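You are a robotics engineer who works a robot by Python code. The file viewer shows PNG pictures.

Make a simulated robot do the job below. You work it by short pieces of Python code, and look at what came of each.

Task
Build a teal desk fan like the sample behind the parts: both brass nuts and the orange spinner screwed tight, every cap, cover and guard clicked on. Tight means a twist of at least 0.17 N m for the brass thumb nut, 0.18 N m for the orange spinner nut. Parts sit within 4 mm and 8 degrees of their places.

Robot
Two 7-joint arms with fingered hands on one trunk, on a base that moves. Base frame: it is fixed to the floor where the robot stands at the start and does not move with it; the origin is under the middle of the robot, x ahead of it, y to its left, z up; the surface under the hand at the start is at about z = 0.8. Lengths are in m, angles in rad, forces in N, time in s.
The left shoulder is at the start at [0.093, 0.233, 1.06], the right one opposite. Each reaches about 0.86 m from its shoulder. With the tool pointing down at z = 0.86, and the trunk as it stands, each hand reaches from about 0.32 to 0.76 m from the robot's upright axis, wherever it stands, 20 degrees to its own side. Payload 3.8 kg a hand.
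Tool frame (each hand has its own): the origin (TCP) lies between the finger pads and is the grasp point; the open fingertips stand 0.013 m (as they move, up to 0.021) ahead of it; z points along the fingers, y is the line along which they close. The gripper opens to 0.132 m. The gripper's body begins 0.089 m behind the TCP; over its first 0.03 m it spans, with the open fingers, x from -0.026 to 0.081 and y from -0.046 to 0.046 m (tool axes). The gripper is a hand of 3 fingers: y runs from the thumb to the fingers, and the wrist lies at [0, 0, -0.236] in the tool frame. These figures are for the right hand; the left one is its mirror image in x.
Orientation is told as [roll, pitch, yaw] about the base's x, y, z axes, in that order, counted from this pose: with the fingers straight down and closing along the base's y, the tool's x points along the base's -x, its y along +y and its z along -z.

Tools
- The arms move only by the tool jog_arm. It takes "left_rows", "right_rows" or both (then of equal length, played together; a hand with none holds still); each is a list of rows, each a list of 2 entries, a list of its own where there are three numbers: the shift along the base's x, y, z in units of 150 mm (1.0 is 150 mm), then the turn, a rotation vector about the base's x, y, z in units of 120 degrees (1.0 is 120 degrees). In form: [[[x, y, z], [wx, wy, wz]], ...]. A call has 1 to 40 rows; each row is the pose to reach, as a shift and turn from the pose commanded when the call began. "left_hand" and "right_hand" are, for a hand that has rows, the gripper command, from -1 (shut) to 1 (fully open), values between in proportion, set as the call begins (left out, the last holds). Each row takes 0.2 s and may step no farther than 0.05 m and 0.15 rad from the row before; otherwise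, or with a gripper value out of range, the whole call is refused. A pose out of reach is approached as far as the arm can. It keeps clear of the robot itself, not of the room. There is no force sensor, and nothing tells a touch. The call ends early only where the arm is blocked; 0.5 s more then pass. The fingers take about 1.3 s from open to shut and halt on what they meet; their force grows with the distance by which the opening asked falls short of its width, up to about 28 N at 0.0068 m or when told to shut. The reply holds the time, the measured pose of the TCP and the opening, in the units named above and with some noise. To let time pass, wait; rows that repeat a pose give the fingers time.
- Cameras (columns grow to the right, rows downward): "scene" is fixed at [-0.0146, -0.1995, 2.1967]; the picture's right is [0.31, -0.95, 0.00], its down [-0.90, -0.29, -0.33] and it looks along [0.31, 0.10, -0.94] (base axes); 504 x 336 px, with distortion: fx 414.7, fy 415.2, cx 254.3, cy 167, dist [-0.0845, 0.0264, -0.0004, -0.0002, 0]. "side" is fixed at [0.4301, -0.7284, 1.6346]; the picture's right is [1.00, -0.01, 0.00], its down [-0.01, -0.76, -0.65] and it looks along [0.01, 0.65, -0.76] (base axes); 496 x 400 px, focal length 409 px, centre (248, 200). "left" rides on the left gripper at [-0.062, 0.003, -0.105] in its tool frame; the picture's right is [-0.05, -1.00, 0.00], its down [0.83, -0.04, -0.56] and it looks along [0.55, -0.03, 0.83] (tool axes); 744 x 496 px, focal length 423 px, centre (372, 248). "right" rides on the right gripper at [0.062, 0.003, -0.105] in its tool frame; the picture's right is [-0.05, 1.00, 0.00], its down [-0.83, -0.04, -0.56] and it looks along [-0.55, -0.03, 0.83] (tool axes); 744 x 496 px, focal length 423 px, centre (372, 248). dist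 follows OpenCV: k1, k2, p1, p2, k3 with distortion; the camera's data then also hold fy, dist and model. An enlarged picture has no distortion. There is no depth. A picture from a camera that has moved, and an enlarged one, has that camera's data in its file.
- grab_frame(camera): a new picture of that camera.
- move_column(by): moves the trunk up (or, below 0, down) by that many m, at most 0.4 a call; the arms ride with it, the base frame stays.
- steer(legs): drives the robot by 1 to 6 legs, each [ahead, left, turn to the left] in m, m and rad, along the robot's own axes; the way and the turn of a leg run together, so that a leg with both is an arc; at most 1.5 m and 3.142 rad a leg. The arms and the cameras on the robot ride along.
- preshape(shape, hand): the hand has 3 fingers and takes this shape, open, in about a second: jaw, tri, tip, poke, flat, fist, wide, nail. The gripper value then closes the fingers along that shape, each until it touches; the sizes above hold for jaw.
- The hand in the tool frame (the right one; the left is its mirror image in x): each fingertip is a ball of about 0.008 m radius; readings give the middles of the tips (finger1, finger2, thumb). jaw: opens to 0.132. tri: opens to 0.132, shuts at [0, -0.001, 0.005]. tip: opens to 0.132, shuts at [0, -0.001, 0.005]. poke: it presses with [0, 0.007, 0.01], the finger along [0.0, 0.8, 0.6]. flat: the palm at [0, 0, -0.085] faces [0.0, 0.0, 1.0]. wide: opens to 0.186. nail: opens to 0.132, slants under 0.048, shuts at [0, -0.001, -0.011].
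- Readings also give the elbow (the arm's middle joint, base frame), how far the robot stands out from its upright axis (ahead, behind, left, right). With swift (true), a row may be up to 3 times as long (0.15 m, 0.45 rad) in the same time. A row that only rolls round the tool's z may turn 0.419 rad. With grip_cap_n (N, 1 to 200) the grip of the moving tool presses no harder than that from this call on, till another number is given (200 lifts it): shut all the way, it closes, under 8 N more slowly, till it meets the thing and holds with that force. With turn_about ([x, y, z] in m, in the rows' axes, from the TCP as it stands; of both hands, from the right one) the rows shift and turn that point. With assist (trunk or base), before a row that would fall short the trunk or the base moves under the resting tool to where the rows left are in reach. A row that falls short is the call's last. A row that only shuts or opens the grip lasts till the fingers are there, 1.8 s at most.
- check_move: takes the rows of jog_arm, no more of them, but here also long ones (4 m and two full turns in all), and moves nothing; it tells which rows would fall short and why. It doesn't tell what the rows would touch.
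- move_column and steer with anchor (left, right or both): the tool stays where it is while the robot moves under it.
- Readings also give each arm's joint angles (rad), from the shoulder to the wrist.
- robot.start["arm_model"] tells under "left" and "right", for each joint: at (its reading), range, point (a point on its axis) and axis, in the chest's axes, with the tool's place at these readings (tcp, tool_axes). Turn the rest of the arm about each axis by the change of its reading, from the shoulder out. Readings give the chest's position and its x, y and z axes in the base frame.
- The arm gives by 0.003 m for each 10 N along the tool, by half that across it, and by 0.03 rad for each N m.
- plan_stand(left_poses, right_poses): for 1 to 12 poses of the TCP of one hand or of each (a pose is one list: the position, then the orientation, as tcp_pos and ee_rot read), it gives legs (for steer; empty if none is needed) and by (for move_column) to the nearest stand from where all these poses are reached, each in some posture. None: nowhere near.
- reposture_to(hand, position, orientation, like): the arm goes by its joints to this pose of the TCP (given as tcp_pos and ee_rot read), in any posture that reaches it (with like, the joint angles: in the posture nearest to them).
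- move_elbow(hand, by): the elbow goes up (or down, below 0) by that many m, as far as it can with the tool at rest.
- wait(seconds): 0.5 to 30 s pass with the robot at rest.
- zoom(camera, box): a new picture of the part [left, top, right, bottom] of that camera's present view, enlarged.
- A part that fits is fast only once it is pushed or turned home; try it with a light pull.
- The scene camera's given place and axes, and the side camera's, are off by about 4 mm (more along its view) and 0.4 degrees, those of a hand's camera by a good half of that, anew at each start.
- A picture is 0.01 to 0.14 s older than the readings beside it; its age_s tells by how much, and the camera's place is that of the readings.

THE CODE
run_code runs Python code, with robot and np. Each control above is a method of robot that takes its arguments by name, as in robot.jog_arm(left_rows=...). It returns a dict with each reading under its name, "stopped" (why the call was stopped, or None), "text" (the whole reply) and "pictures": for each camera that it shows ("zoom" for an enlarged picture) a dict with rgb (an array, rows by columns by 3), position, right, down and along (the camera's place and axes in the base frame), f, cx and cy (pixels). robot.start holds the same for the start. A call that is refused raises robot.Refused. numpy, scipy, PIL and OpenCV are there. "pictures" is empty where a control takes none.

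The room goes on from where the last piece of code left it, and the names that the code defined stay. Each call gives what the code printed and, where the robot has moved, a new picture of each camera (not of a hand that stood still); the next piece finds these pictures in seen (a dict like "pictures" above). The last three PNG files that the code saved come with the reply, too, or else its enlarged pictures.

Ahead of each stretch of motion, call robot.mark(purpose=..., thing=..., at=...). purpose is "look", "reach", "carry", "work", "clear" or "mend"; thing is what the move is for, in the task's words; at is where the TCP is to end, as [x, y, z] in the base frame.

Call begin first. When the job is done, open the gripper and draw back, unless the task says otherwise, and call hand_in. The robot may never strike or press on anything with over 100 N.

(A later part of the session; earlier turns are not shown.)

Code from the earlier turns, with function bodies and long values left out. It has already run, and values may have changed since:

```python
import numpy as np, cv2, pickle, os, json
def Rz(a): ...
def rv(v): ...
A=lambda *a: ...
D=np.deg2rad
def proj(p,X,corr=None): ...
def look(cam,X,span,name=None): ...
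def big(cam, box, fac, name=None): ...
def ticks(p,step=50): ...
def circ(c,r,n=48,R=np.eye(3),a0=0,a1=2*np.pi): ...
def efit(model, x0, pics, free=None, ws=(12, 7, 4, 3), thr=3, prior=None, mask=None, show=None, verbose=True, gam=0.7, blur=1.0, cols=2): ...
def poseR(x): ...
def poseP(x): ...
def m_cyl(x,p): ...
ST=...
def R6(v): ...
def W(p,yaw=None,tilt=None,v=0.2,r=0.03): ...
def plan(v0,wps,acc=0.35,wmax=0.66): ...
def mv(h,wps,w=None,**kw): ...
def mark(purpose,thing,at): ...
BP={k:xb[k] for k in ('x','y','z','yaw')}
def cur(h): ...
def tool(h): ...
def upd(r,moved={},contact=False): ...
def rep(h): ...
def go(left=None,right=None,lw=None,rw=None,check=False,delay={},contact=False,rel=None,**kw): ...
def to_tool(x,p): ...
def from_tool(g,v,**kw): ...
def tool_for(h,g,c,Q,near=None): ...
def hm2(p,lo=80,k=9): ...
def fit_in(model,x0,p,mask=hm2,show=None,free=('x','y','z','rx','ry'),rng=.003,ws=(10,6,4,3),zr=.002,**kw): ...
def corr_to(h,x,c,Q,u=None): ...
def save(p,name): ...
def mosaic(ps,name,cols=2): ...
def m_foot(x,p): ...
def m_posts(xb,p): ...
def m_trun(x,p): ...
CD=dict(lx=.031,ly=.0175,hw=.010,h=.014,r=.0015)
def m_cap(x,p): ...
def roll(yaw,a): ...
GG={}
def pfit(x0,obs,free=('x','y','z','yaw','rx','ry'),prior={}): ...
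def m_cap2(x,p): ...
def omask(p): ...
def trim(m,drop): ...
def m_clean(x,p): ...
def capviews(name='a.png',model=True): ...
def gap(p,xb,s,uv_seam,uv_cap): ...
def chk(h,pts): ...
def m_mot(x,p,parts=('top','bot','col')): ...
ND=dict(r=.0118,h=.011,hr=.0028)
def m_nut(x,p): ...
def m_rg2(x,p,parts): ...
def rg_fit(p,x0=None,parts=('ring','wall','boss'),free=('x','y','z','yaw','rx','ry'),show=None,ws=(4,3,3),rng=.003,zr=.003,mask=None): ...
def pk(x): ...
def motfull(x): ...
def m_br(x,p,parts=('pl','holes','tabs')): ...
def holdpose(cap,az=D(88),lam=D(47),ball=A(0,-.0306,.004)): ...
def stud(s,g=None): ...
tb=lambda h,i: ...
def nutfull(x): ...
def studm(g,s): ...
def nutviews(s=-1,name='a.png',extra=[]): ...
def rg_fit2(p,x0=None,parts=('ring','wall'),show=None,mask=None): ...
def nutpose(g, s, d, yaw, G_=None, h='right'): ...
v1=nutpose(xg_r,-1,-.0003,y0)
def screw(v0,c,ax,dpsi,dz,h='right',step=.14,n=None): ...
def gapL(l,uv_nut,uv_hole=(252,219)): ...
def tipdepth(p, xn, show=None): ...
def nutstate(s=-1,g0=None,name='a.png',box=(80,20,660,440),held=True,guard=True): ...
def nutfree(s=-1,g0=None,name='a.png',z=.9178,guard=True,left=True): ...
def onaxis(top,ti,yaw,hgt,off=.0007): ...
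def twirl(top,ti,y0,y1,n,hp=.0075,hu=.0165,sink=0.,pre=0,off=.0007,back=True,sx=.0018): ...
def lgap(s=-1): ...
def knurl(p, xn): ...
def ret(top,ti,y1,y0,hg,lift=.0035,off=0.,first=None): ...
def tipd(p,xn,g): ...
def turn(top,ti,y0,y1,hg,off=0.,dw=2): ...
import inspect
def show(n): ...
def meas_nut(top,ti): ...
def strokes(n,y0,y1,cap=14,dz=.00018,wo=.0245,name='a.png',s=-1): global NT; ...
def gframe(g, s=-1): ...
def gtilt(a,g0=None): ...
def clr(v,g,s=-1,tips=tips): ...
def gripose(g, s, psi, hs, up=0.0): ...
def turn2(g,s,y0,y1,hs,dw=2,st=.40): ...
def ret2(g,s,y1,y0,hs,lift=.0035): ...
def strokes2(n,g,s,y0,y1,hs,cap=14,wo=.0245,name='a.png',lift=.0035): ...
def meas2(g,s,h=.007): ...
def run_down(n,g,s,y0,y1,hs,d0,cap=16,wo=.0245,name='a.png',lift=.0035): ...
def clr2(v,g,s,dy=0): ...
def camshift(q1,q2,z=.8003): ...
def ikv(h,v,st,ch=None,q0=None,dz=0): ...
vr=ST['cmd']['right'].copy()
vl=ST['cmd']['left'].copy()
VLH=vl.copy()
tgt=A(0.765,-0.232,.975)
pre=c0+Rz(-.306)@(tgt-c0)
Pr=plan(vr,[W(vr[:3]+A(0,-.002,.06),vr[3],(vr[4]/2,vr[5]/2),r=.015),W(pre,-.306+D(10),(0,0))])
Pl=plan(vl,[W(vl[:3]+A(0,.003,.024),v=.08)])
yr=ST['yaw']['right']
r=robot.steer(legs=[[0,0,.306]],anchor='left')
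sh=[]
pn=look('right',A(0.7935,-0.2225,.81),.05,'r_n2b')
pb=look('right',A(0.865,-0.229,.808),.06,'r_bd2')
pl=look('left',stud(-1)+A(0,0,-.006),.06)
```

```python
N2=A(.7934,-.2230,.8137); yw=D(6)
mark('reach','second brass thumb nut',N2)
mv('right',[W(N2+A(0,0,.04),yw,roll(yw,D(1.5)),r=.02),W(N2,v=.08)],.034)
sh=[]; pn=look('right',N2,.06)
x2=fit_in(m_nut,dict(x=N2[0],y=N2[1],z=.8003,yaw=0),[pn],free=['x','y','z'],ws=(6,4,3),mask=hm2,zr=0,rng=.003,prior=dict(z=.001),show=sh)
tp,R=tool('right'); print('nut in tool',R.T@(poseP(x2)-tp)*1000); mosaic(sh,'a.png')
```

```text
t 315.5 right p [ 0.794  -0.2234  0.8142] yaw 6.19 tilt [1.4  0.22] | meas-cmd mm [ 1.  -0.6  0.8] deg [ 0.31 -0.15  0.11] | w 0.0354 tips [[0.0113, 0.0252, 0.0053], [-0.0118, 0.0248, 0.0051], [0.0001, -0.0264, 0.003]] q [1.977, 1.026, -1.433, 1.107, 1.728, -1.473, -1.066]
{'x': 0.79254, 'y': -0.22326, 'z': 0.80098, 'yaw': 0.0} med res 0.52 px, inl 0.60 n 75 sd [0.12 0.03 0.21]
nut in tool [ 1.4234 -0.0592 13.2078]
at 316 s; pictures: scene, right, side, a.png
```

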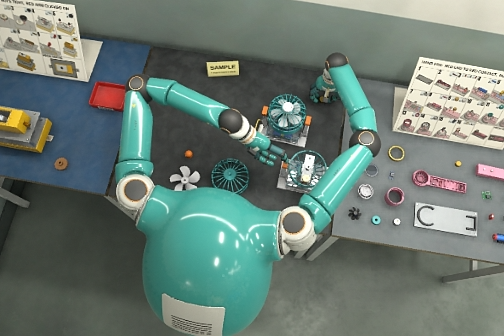

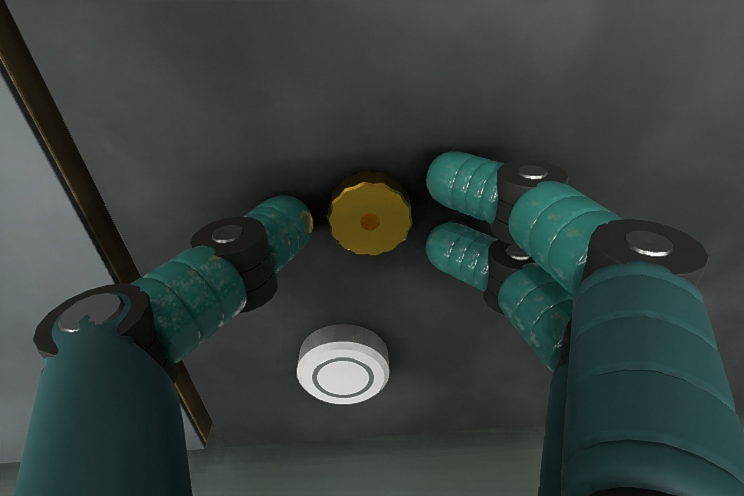

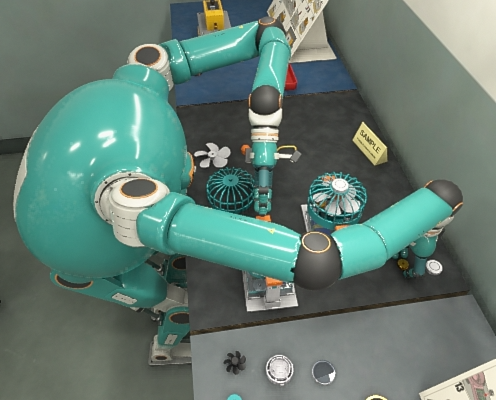

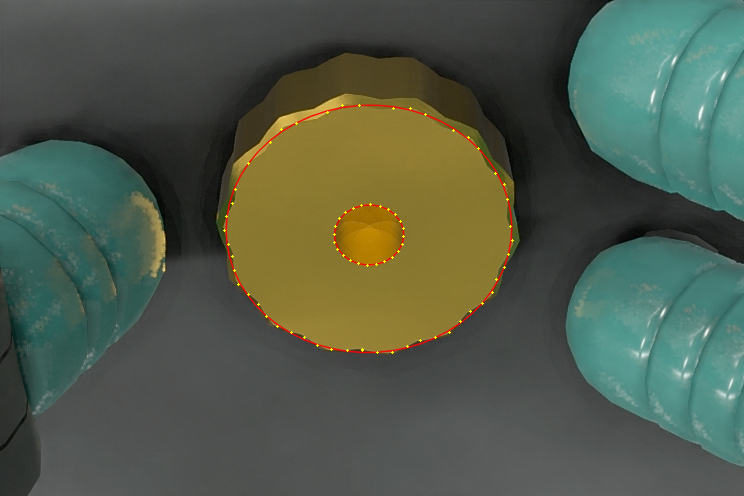

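```python
v=ST['cmd']['right'].copy(); v[:3]+=R6(v)[:,0]*.0011
mv('right',np.tile(v,(3,1)),0,grip_cap_n=18)
pb=look('right',A(0.865,-0.229,.808),.06,'r_bd3')
sh=[]; pn=look('right',N2,.045)
x2=fit_in(m_nut,dict(x=.7928,y=N2[1],z=.8003,yaw=0,rx=0,ry=0),[pn],free=['x','y','z','rx','ry'],ws=(6,4,3),mask=hm2,zr=0,rng=.003,prior=dict(z=.001,rx=.02,ry=.02),show=sh)
GG['right']=to_tool(x2,cur('right')); print(GG['right']); mosaic(sh,'a.png')
GA0=gtilt(-4.2); v1=nutpose(GA0,1,.034,D(0)); print(np.round(v1,4))
```

```text
t 316.6 right p [ 0.7929 -0.2235  0.8142] yaw 6.19 tilt [1.4  0.22] | meas-cmd mm [ 0.6 -1.2  1.2] deg [ 0.01 -0.17 -0.06] | w 0.0193 tips [[0.0118, 0.0156, 0.005], [-0.0118, 0.0165, 0.0052], [-0.0001, -0.0214, 0.0047]] q [1.977, 1.031, -1.433, 1.115, 1.724, -1.475, -1.063]
{'x': 0.79155, 'y': -0.22352, 'z': 0.80145, 'yaw': 0.0, 'rx': 0.01671, 'ry': 0.01347} med res 0.54 px, inl 0.79 n 66 sd [0.25 0.12 0.29 9.9  8.5 ]
Traceback (most recent call last):
  File "code194", line 6, in <module>
    GG['right']=to_tool(x2,cur('right')); print(GG['right']); mosaic(sh,'a.png')
                ~~~~~~~^^^^^^^^^^^^^^^^^
IndexError: only integers, slices (`:`), ellipsis (`...`), numpy.newaxis (`None`) and integer or boolean arrays are valid indices
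at 317 s; pictures: scene, right, side, 1639_zoom.png, 1641_zoom.png
```

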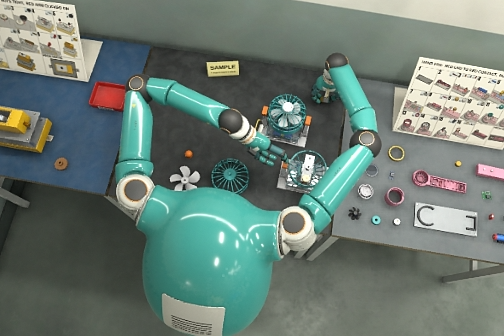

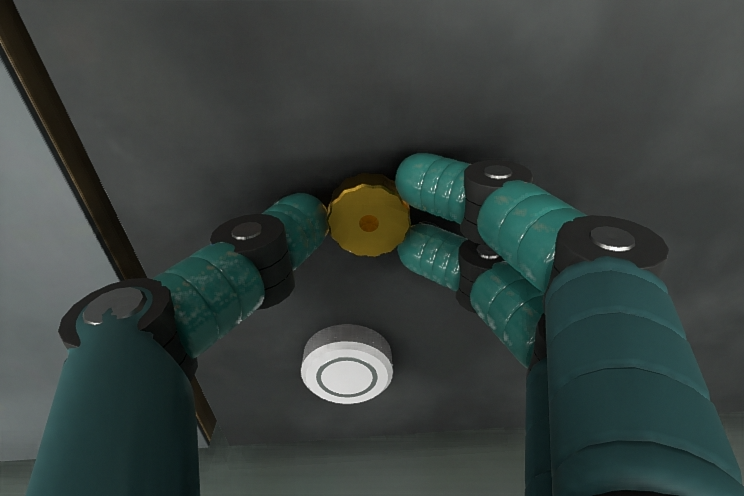

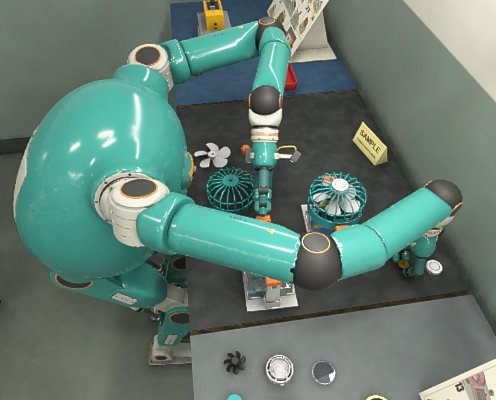

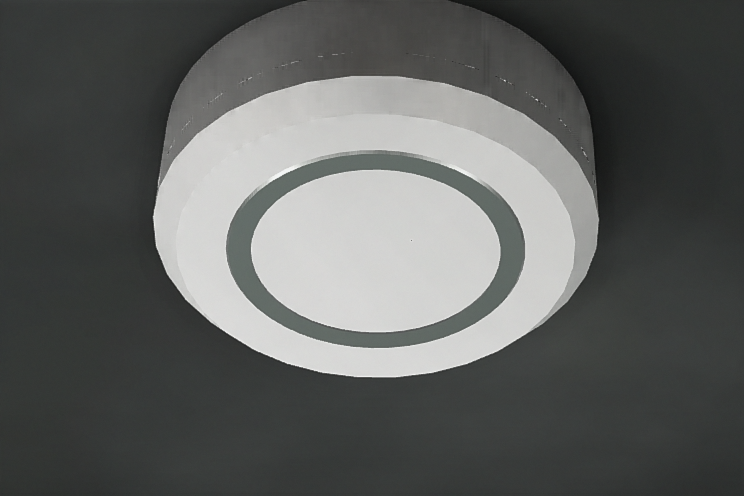

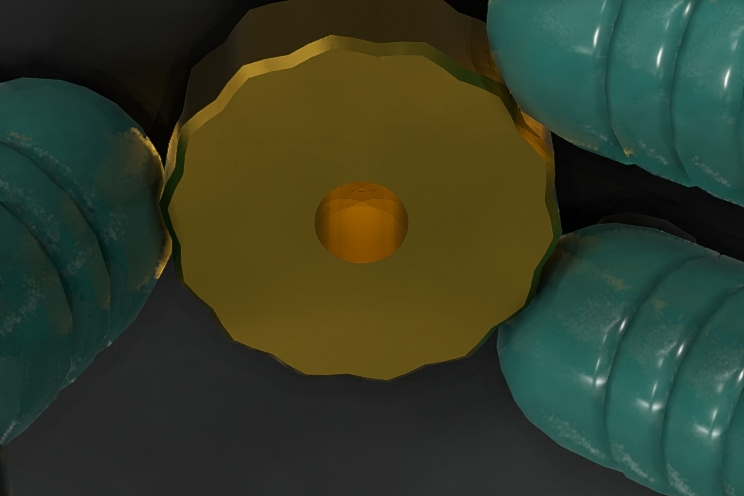

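```python
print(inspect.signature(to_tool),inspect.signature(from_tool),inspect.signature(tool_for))
GG['right']=to_tool(cur('right'),x2); print(GG['right'])
GA0=gtilt(-4.2); v1=nutpose(GA0,1,.040,D(0)); print(np.round(v1,4))
vr=ST['cmd']['right'].copy()
Pr=plan(vr,[W(vr[:3]+A(-.002,0,.05),r=.03),W(A(.70,-.262,.965),D(3),r=.05),W(A(.58,-.255,.975),D(1),r=.04),W(v1[:3],v1[3],v1[4:6],v=.12)]); print(np.round(Pr,3))
Pl=plan(ST['cmd']['left'],[W(VLH[:3]+A(0,0,.011),VLH[3],VLH[4:6],v=.06,r=.003),W(VLH[:3],v=.02)]); print(np.round(Pl,4))
```

```text
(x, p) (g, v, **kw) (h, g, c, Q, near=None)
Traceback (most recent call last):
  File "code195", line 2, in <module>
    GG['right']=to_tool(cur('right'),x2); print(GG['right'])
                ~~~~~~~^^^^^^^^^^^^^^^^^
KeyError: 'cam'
at 317 s; pictures: none, as the robot has not moved
```

```python
GG['right']=to_tool(x2,pn); print(GG['right'])
GA0=gtilt(-4.2); v1=nutpose(GA0,1,.036,D(0)); print(np.round(v1,4))
vr=ST['cmd']['right'].copy()
Pr=plan(vr,[W(vr[:3]+A(-.002,-.003,.07),r=.03),W(A(.74,-.262,.955),D(3),r=.04),W(A(.58,-.262,.972),D(1),r=.04),W(v1[:3],v1[3],v1[4:6],v=.15)]); print(np.round(Pr,3))
Pl=plan(ST['cmd']['left'],[W(VLH[:3]+A(0,0,.011),VLH[3],VLH[4:6],v=.06,r=.003),W(VLH[:3],v=.02)])
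mark('carry','second brass thumb nut',v1[:3])
go(left=Pl,right=Pr,delay={'left':max(0,len(Pr)-len(Pl))},contact='left')
g,xn,l,pn=nutstate(1,GA0)
print(ST['con'])
```

```text
(array([ 0.0013, -0.0002,  0.0127]), array([[-0.9941, -0.1079, -0.0103],
       [-0.1079,  0.9941,  0.0067],
       [ 0.0096,  0.0077, -0.9999]]))
[ 0.5068 -0.2377  0.9658  0.0002  0.0151 -0.0832]
[[ 0.793 -0.224  0.821  0.108  0.024  0.004]
 [ 0.792 -0.225  0.842  0.108  0.024  0.004]
 [ 0.789 -0.228  0.876  0.105  0.024  0.004]
 [ 0.772 -0.24   0.91   0.087  0.024  0.004]
 [ 0.749 -0.254  0.939  0.064  0.024  0.004]
 [ 0.714 -0.261  0.957  0.047  0.024  0.004]
 [ 0.675 -0.262  0.962  0.038  0.024  0.004]
 [ 0.635 -0.262  0.966  0.029  0.024  0.004]
 [ 0.596 -0.261  0.97   0.021  0.024  0.   ]
 [ 0.562 -0.255  0.97   0.013  0.022 -0.02 ]
 [ 0.533 -0.246  0.968  0.006  0.018 -0.052]
 [ 0.513 -0.24   0.966  0.002  0.016 -0.075]
 [ 0.507 -0.238  0.966  0.     0.015 -0.083]]
t 319.7 left p [ 0.4663 -0.14    0.898 ] yaw -3.36 tilt [-43.66   2.45] | meas-cmd mm [-0.2  1.   3.3] deg [-0.26 -0.7   0.08] | w 0.0481 tips [[-0.0123, 0.0297, 0.0048], [0.0125, 0.0299, 0.0056], [-0.0004, -0.0353, 0.0035]] q [2.026, 0.778, -1.286, 2.164, -1.616, 0.799, 0.145]
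t 319.7 right p [ 0.5063 -0.2367  0.9651] yaw -0.09 tilt [ 0.84 -4.8 ] | meas-cmd mm [-0.8  1.6 -1.1] deg [-0.18 -0.04 -0.07] | w 0.0177 tips [[0.0123, 0.0137, 0.005], [-0.0123, 0.014, 0.0049], [0.0, -0.0179, 0.0026]] q [2.258, 1.702, -1.239, 2.377, 2.007, -1.618, -0.255]
{'x': 0.47692, 'y': -0.24124, 'z': 0.87183, 'yaw': 1.6865, 'rx': 0.00304, 'ry': -0.08836} med res 0.15 px, inl 0.88 n 85 sd [0.18 0.11 0.21 7.95 9.61]
tip over nut top mm -6.0 | nut-stud [ 1.405   0.6687 33.2583] nut tilt [-2.1028 -4.4072] guard tilt [ 0.1745 -5.0624]
{'left': True, 'right': False}
at 320 s; pictures: scene, right, left, side, a.png
```

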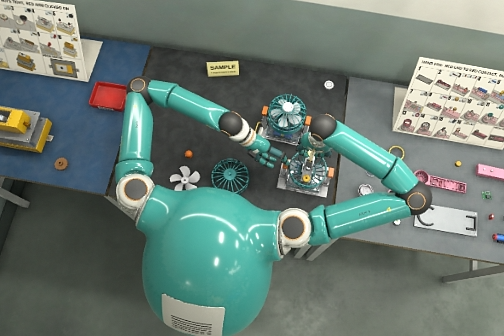

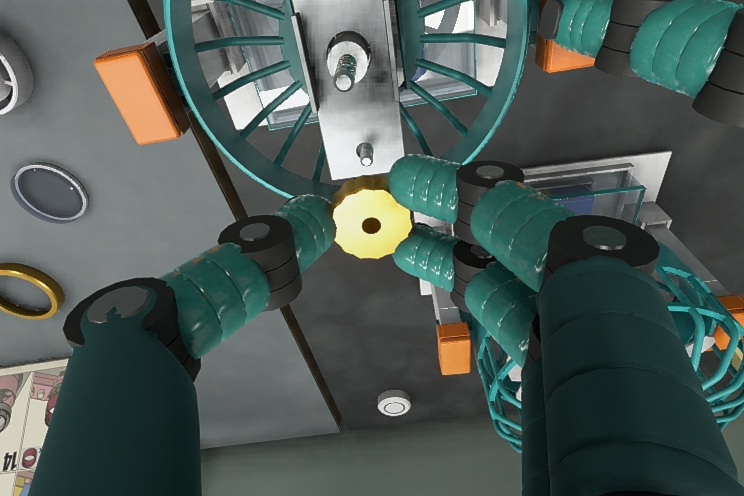

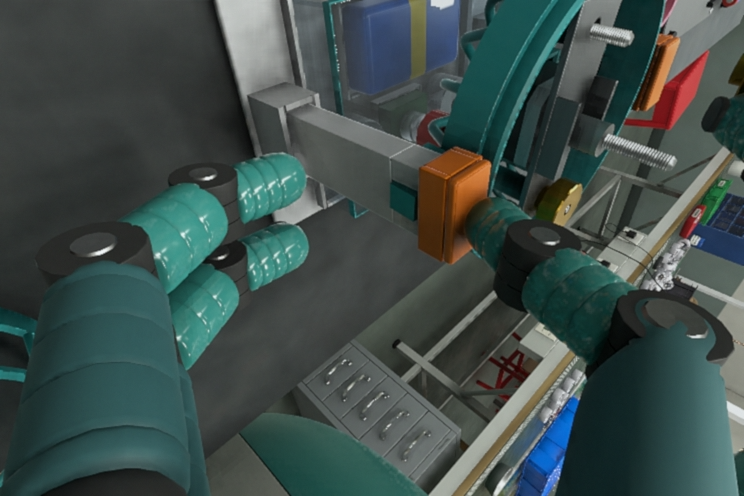

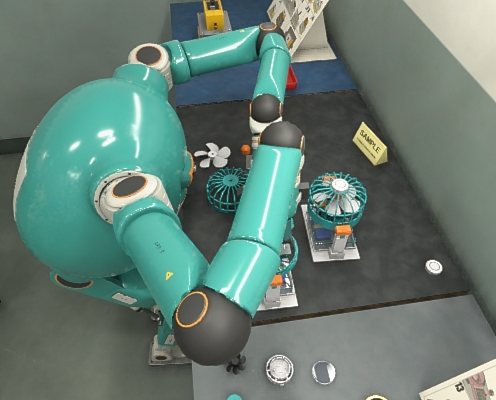

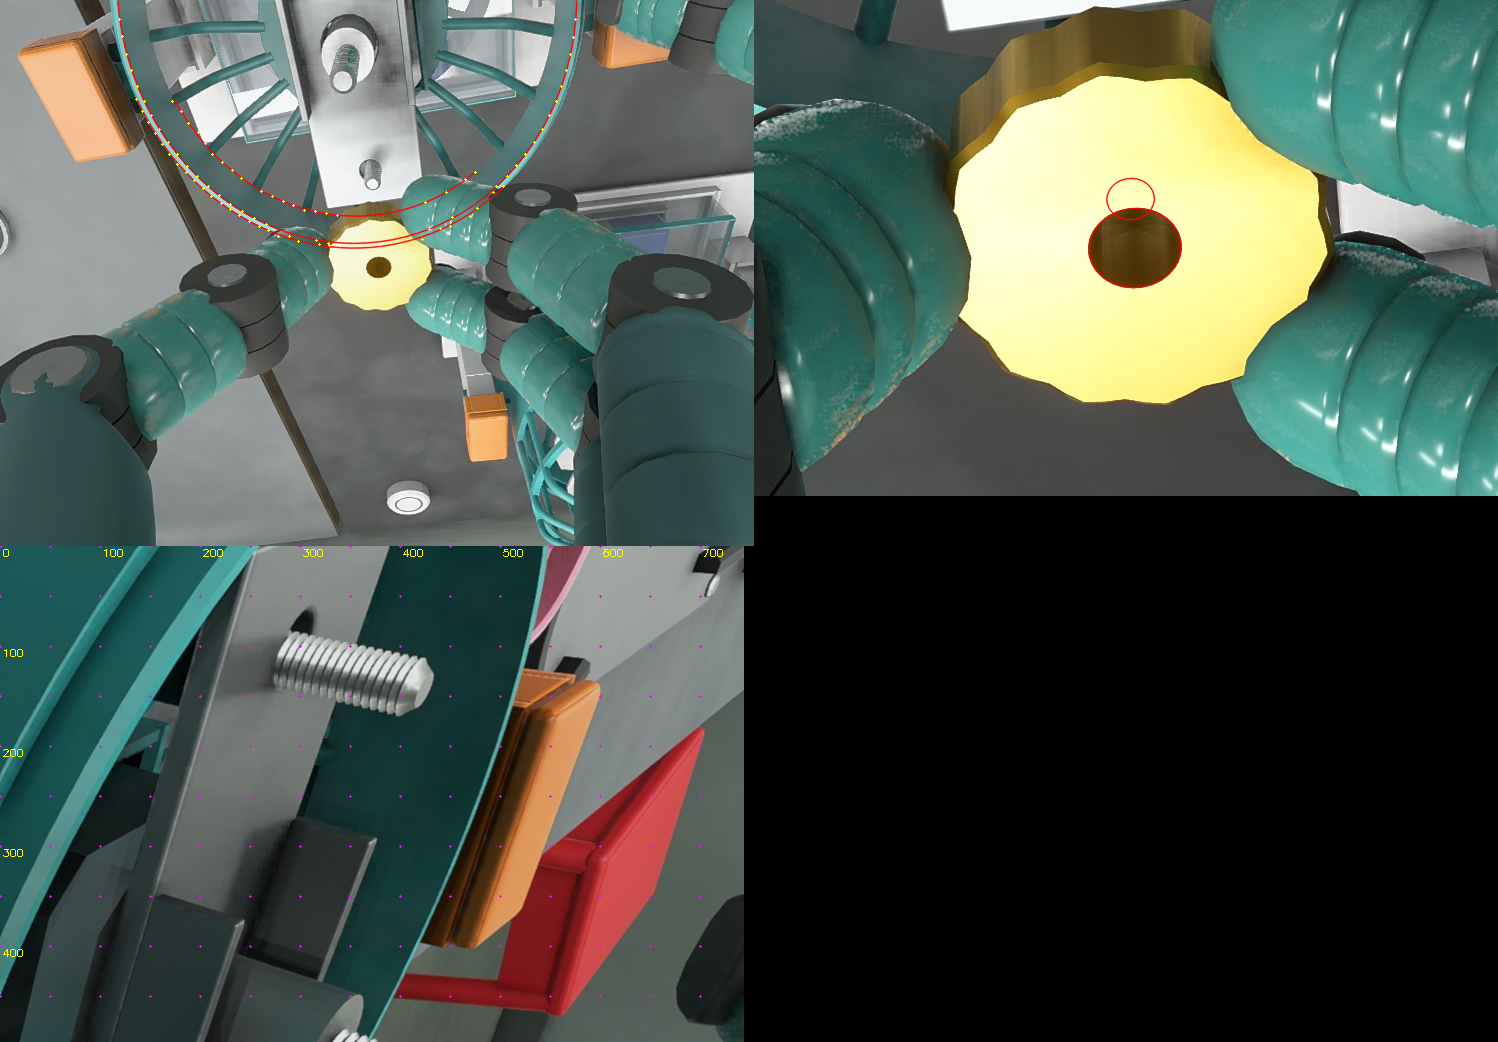

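```python
sh=[]
ps=look('right',stud(1,g),.025); pr=big('right',[120,0,600,300],2.5)
g=rg_fit2(pr,x0=g,show=sh); Qg=rv([g['rx'],g['ry'],0]); s0=stud(1,g)
xs=efit(lambda x,p:[circ(A(x['x'],x['y'],x['z']),x['r'],30,Qg)],dict(x=s0[0],y=s0[1],z=s0[2],r=.0015),[ps],free=['x','y','r'],ws=(25,12,6,3),gam=1,show=sh)
print('stud by guard',s0,'fit',xs)
for k in range(2):
    pn=look('right',poseP(xn)+A(0,0,.012),.04)
    xn2=fit_in(m_nut,xn,[pn],free=['x','y','z','rx','ry'],ws=(6,4,3),mask=hm2,prior=dict(z=.0005,rx=.03,ry=.03),zr=0,rng=.001,show=sh if k else None)
mosaic(sh,'a.png')
```

```text
{'x': 0.47698, 'y': -0.24122, 'z': 0.87183, 'yaw': 1.6865, 'rx': 0.00608, 'ry': -0.08422} med res 0.20 px, inl 0.90 n 88 sd [0.07 0.06 0.09 4.52 5.14]
{'x': 0.50917, 'y': -0.23749, 'z': 0.91871, 'r': 0.00148} med res 0.18 px, inl 1.00 n 31 sd [0.01 0.01 0.01]
stud by guard [ 0.5089 -0.2373  0.9187] fit {'x': np.float64(0.5091722878571358), 'y': np.float64(-0.23748774392554886), 'z': np.float64(0.9187101408633922), 'r': np.float64(0.001482345194364031)}
{'x': 0.50712, 'y': -0.23667, 'z': 0.95207, 'yaw': -0.10995, 'rx': -0.0368, 'ry': -0.07678} med res 0.55 px, inl 0.98 n 46 sd [0.22 0.08 0.23 6.52 5.64]
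{'x': 0.50713, 'y': -0.23665, 'z': 0.95206, 'yaw': -0.10995, 'rx': -0.036, 'ry': -0.07688} med res 0.54 px, inl 1.00 n 44 sd [0.22 0.08 0.22 6.46 5.65]
scaled a.png 0.926
at 320 s; pictures: a.png
```

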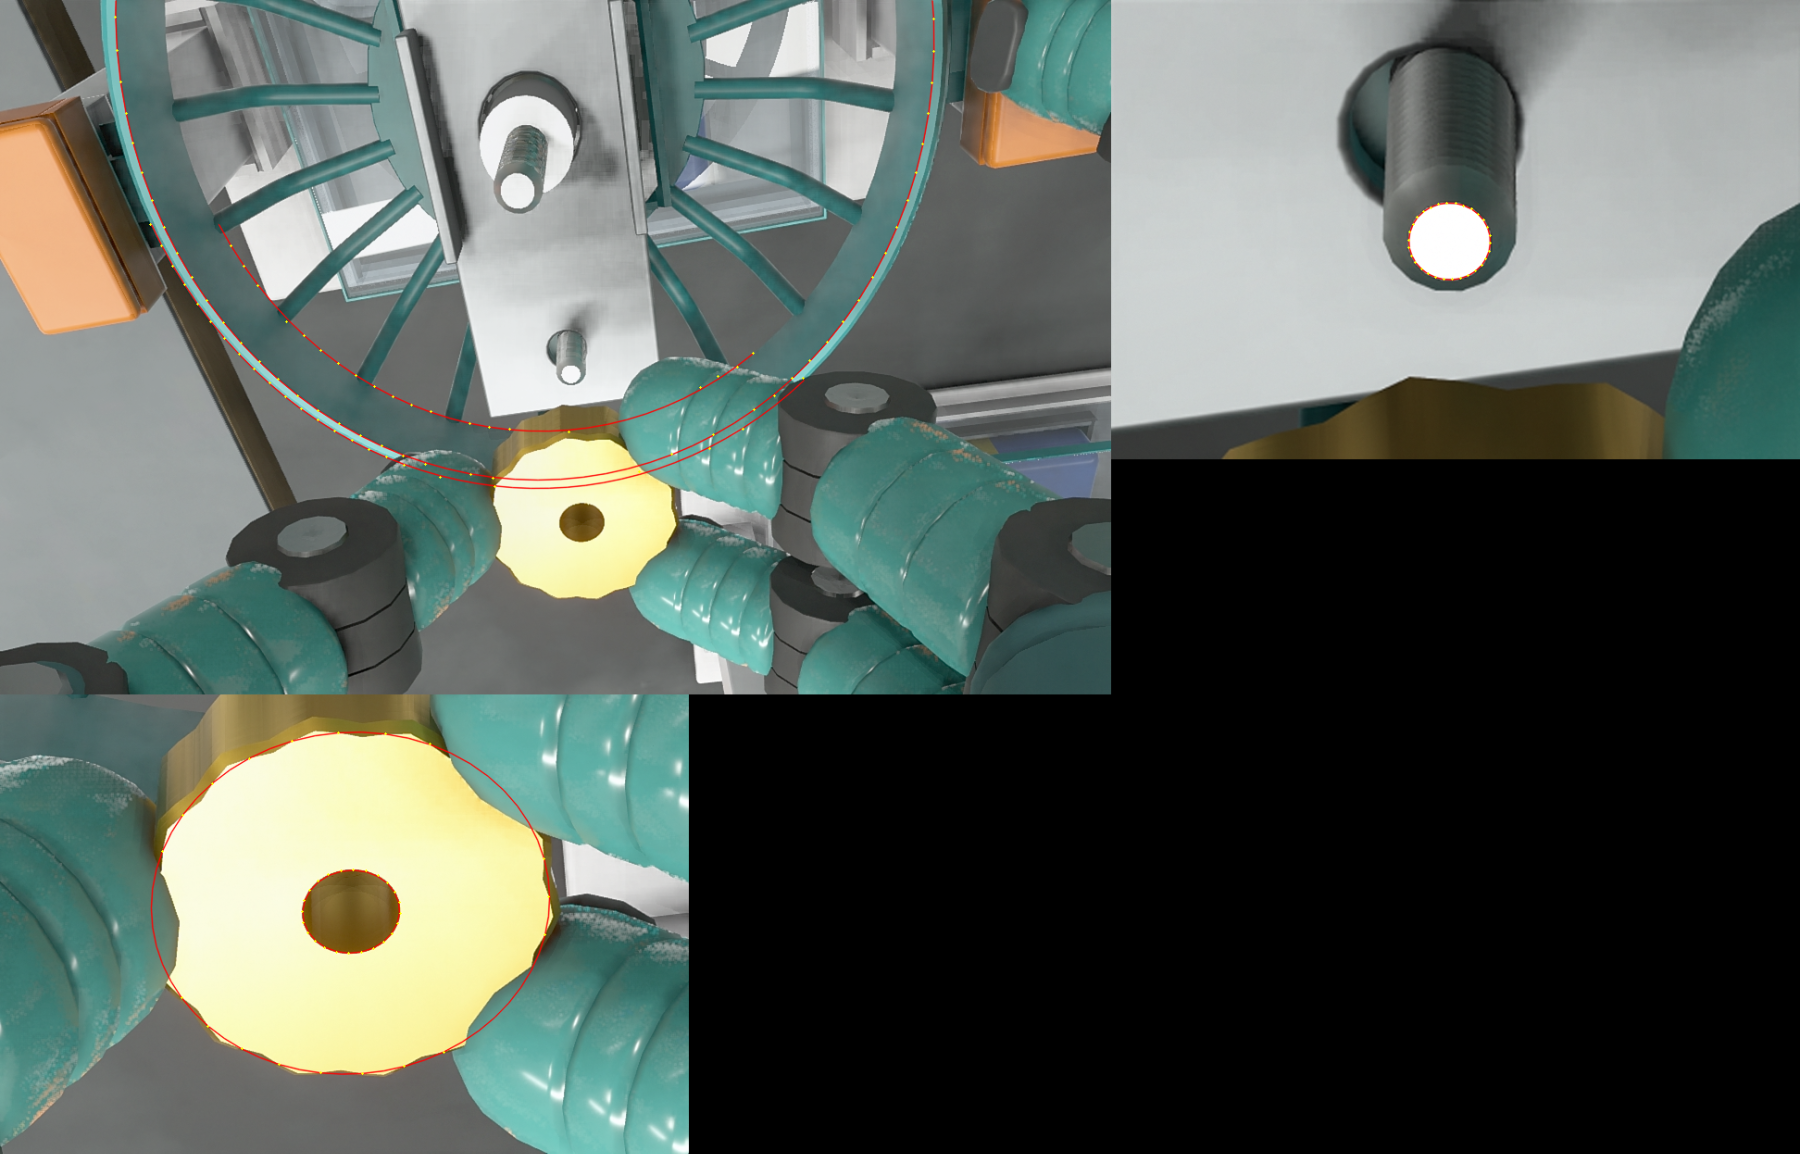

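```python
STP=A(xs['x'],xs['y'],xs['z']); gA=dict(g); gA['rx'],gA['ry']=D(.45),D(-4.5)
Qg=rv([gA['rx'],gA['ry'],0]); ex=Rz(BP['yaw'])[:,0]
xn3=dict(xn2); xn3['rx']=D(-1.7); top=poseP(xn2)+poseR(xn2)[:,2]*ND['h']; c=top-poseR(xn3)[:,2]*ND['h']; xn3.update(x=c[0],y=c[1],z=c[2])
vc=ST['cmd']['right'].copy()
v1=corr_to('right',xn3,STP+Qg[:,2]*.012+ex*.0003,Qg@Rz(xn3['yaw']),u=vc); v2=v1.copy(); v2[:3]-=Qg[:,2]*.009
mark('carry','second brass thumb nut',v2[:3])
mv('right',[W(v1[:3],v1[3],v1[4:6],v=.08,r=.004),W(v2[:3],v=.04)])
l=look('left',STP+A(0,0,.004),.05); save(ticks(l),'a.png')
```

```text
t 321.0 right p [ 0.5081 -0.2387  0.9352] yaw -0.16 tilt [ 3.   -4.94] | meas-cmd mm [-0.9 -1.9  1.5] deg [-0.22  0.04 -0.14] | w 0.018 tips [[0.0121, 0.0135, 0.0044], [-0.012, 0.0147, 0.0039], [0.0, -0.0179, 0.0026]] q [2.178, 1.747, -1.265, 2.419, 1.941, -1.515, -0.284]
at 321 s; pictures: scene, right, left, side, a.png
```

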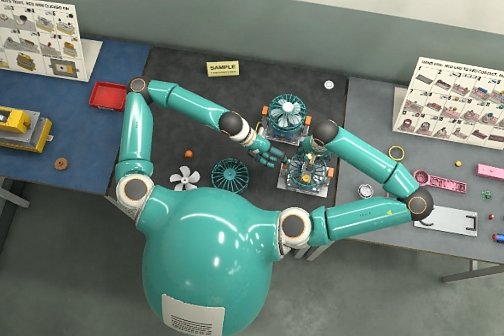

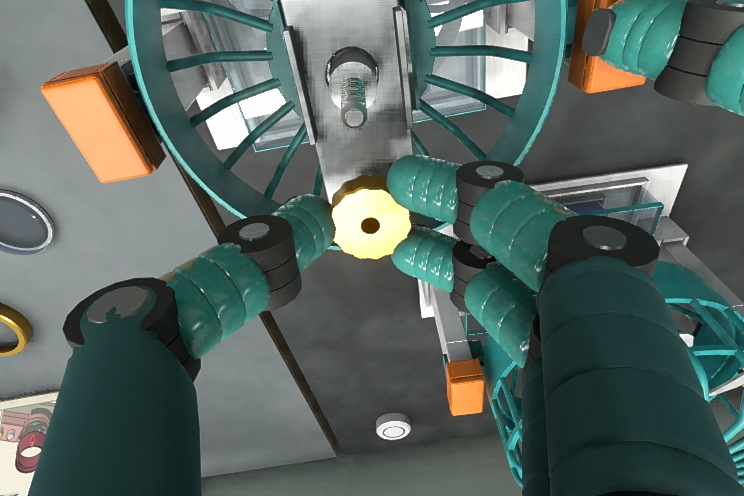

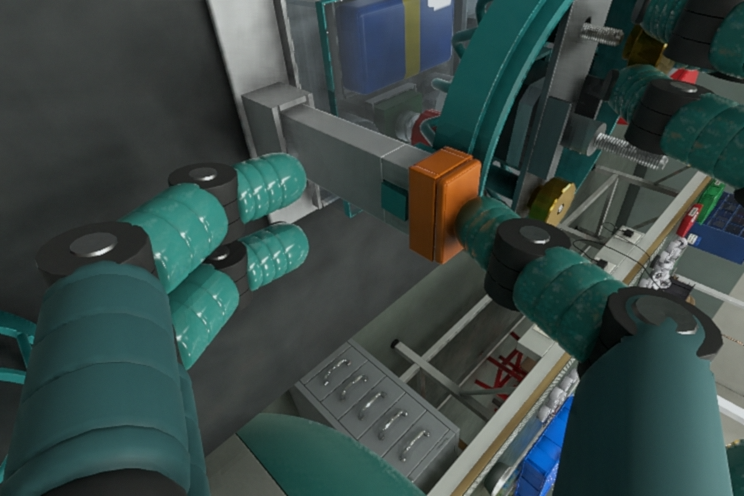

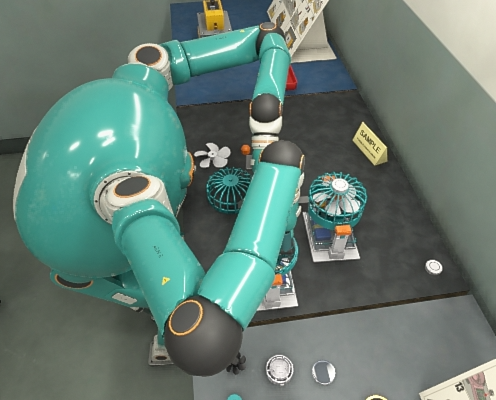

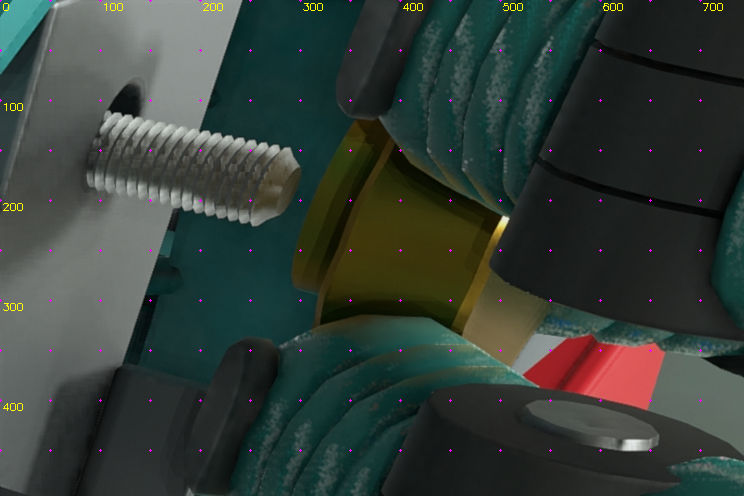

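```python
def rel_state(g0,s=1,off=A(.00027,-.00019,0),fix=None,name='a.png',box=(120,0,600,300)):
    sh=[]; pr=big('right',list(box),2.0); g=rg_fit2(pr,x0=g0,show=sh)
    xn0=from_tool(GG['right'],cur('right')); pn=look('right',poseP(xn0)+A(0,0,.012),.04)
    xn=fit_in(m_nut,xn0,[pn],free=['x','y','z'],ws=(6,4,3),mask=hm2,prior=dict(z=.0003),zr=0,rng=.0015,verbose=False)
    Q=rv([g['rx'],g['ry'],0]); d=(Q@Rz(BP['yaw'])).T@(poseP(xn)-stud(s,g)-off)*1000
    print('nut-stud (out, left, up)',d.round(2),'guard tilt',np.degrees([g['rx'],g['ry']]).round(1),'nut tilt',np.degrees([xn['rx'],xn['ry']]).round(1))
    l=look('left',stud(s,g)+A(0,0,.002),.05); mosaic(sh+[pn,ticks(l)],name); return g,xn,pn,l
GG['right']=to_tool(xn3,pn)
g,xn,pn,l=rel_state(g)
```

```text
{'x': 0.47705, 'y': -0.24005, 'z': 0.8708, 'yaw': 1.6865, 'rx': 0.004, 'ry': -0.08411} med res 0.30 px, inl 0.89 n 79 sd [0.09 0.06 0.07 5.9  9.62]
nut-stud (out, left, up) [-0.55 -1.98  5.2 ] guard tilt [ 0.2 -4.8] nut tilt [ 0.5 -4.5]
at 321 s; pictures: a.png
```

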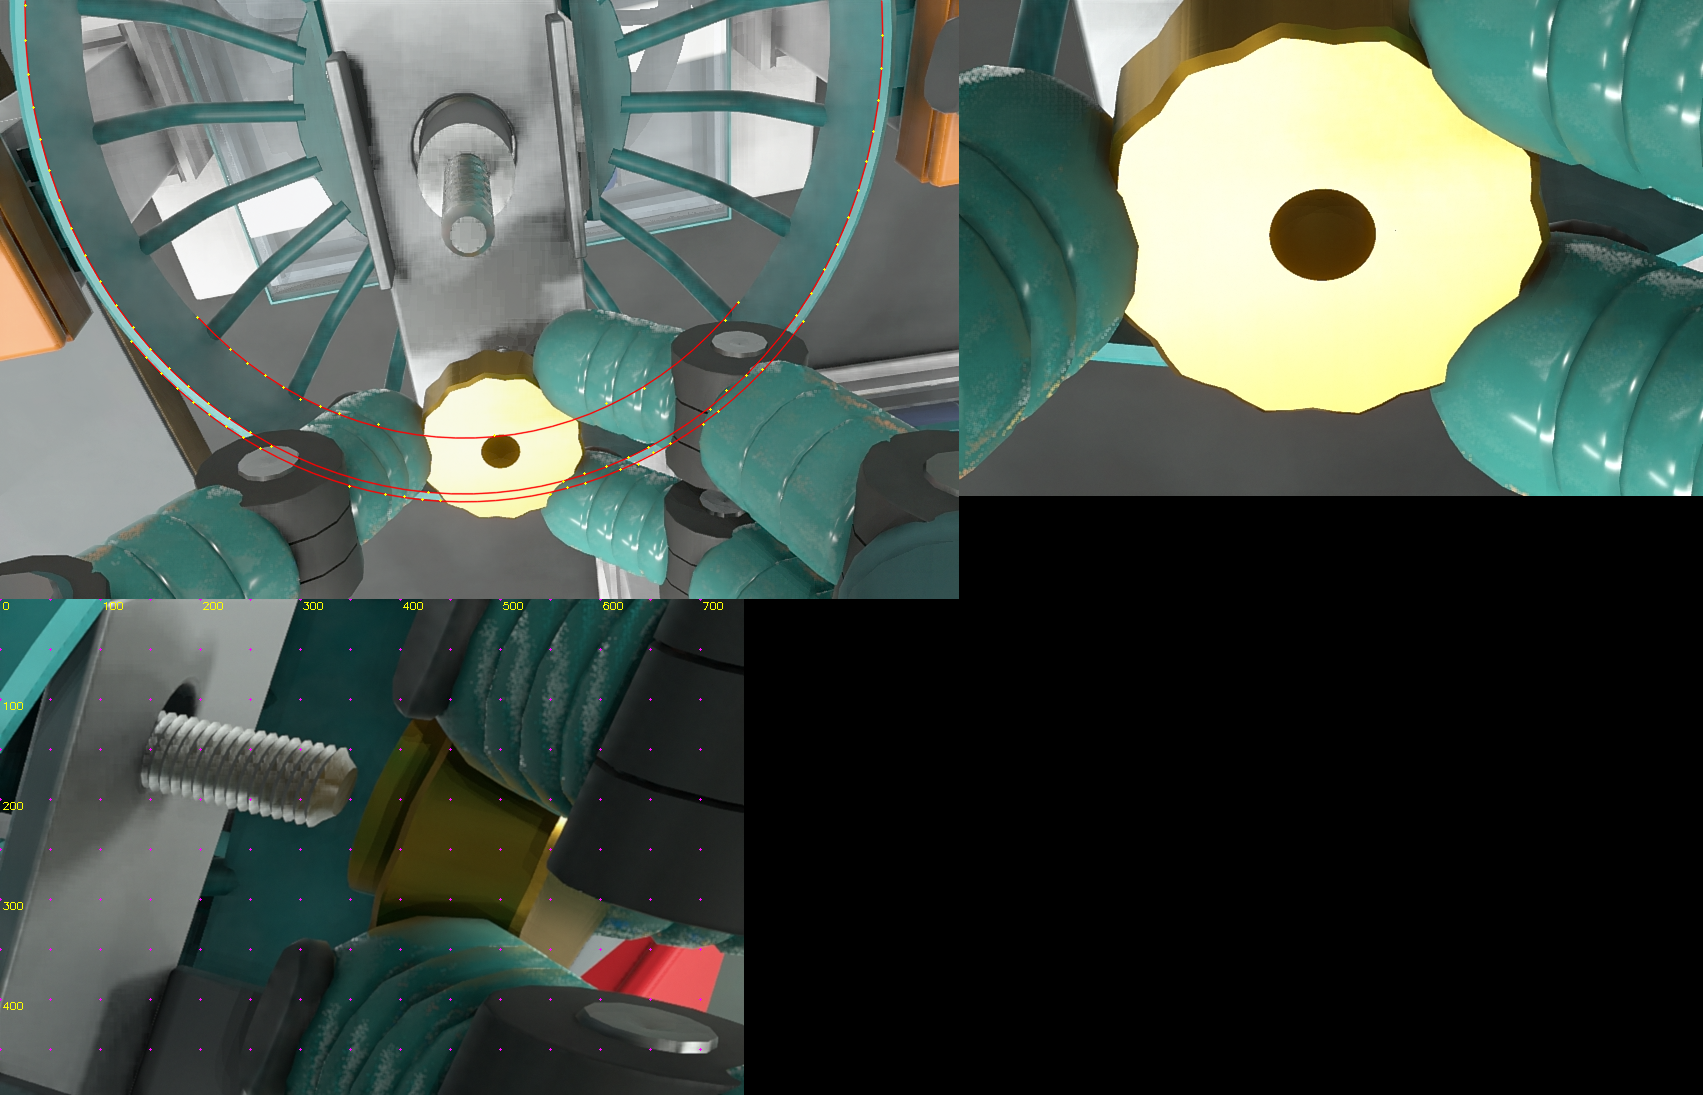

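```python
pz=big('right',[290,40,460,250],6.0); Q=rv([g['rx'],g['ry'],0]); sA=stud(1,g)+A(.00027,-.00019,0)
im=pz['rgb'].copy()
def pl_(im,p,P_,col=(255,0,0)):
    uv=proj(p,np.asarray(P_)); cv2.polylines(im,[np.round((uv-.5)*16).astype(np.int32)],False,col,1,cv2.LINE_AA,4)
for d in (0,-.0125,.0174): pl_(im,pz,circ(sA+Q[:,2]*d,.0025,30,Q))
pl_(im,pz,circ(poseP(xn)+poseR(xn)[:,2]*ND['h'],.0028,30,Q),(0,255,0))
cS=poseP(g)+Q[:,2]*(.944-.8705); pl_(im,pz,circ(cS,.003,30,Q)); pl_(im,pz,circ(poseP(g)+Q[:,2]*(.919-.8705),.0064,30,Q))
save(im,'a.png'); print(cur('right'),ST['cmd']['right'],ST['r']['chest position'],ST['r']['left_tcp_pos'],ST['r']['left_fingertips'])
```

```text
[ 0.5081 -0.2387  0.9352 -0.0028  0.0524 -0.0862] [ 0.5081 -0.2387  0.9352 -0.0028  0.0524 -0.0862] [0.1661, -0.0236, 1.0462] [0.4658, -0.1422, 0.8996] [[-0.0123, 0.0297, 0.0048], [0.0125, 0.0299, 0.0056], [0.0002, -0.0322, 0.0033]]
at 321 s; pictures: a.png
```

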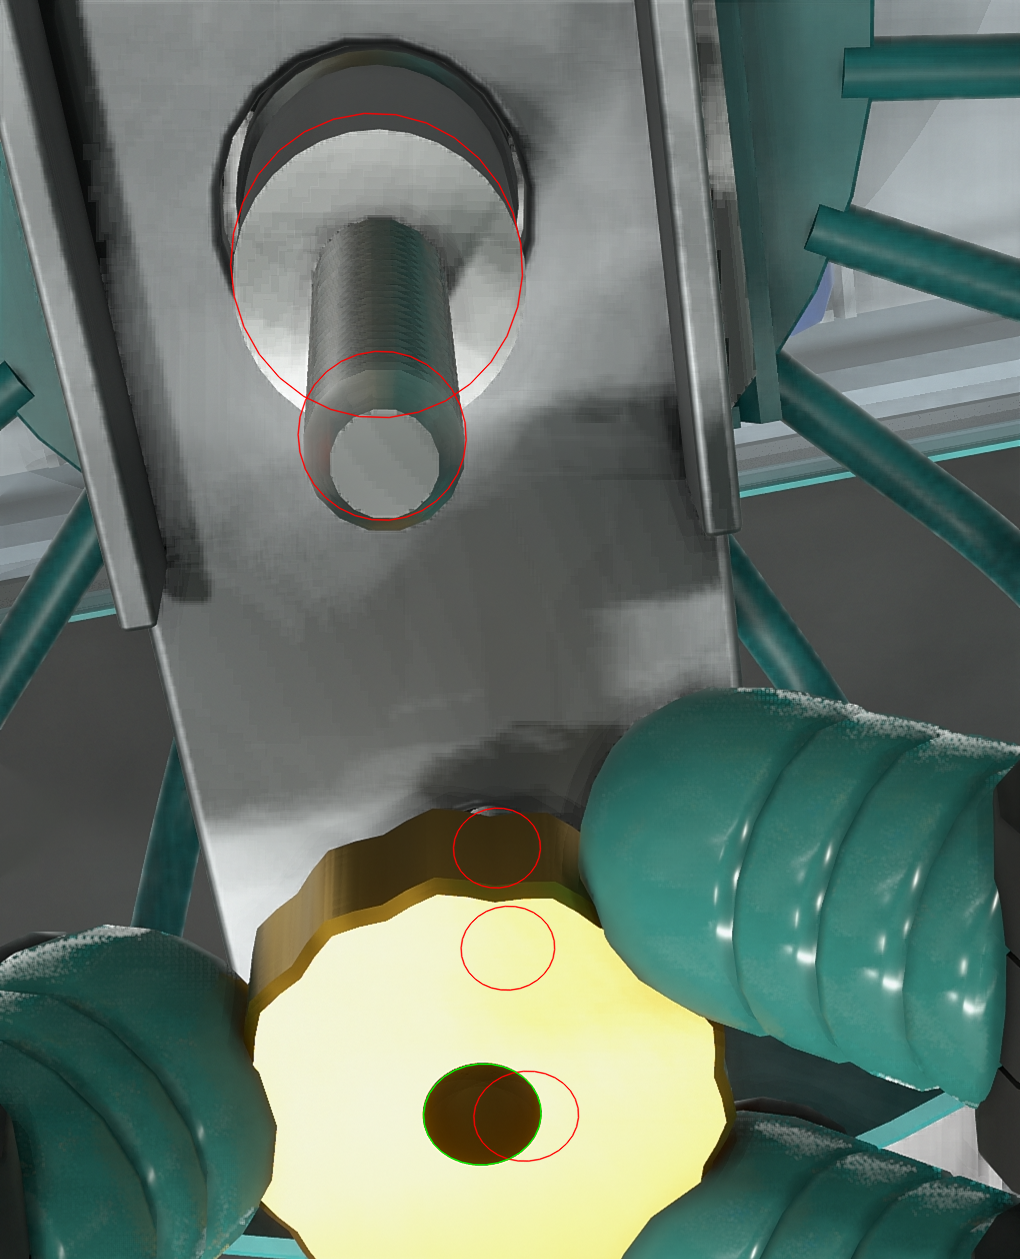

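```python
Bx=Qg@Rz(BP['yaw']); v=ST['cmd']['right'].copy(); v1=v.copy(); v1[:3]+=Bx@A(.0007,.0019,-.0015); v2=v.copy(); v2[:3]+=Bx@A(.0008,.0019,-.0032)
mv('right',np.array([v1,v2]))
g,xn,pn,l=rel_state(g)
```

```text
t 321.8 right p [ 0.5088 -0.2367  0.9323] yaw -0.19 tilt [ 3.02 -4.96] | meas-cmd mm [-0.8  0.1  1.3] deg [-0.13  0.08 -0.08] | w 0.018 tips [[0.0121, 0.0135, 0.0044], [-0.012, 0.0147, 0.0039], [0.0, -0.0179, 0.0026]] q [2.173, 1.737, -1.267, 2.421, 1.932, -1.51, -0.276]
{'x': 0.47699, 'y': -0.24068, 'z': 0.87036, 'yaw': 1.6865, 'rx': 0.00045, 'ry': -0.0841} med res 0.50 px, inl 0.78 n 82 sd [ 0.11  0.06  0.08  6.38 10.14]
nut-stud (out, left, up) [0.26 0.41 2.7 ] guard tilt [ 0.  -4.8] nut tilt [ 0.5 -4.6]
at 322 s; pictures: scene, side, a.png
```

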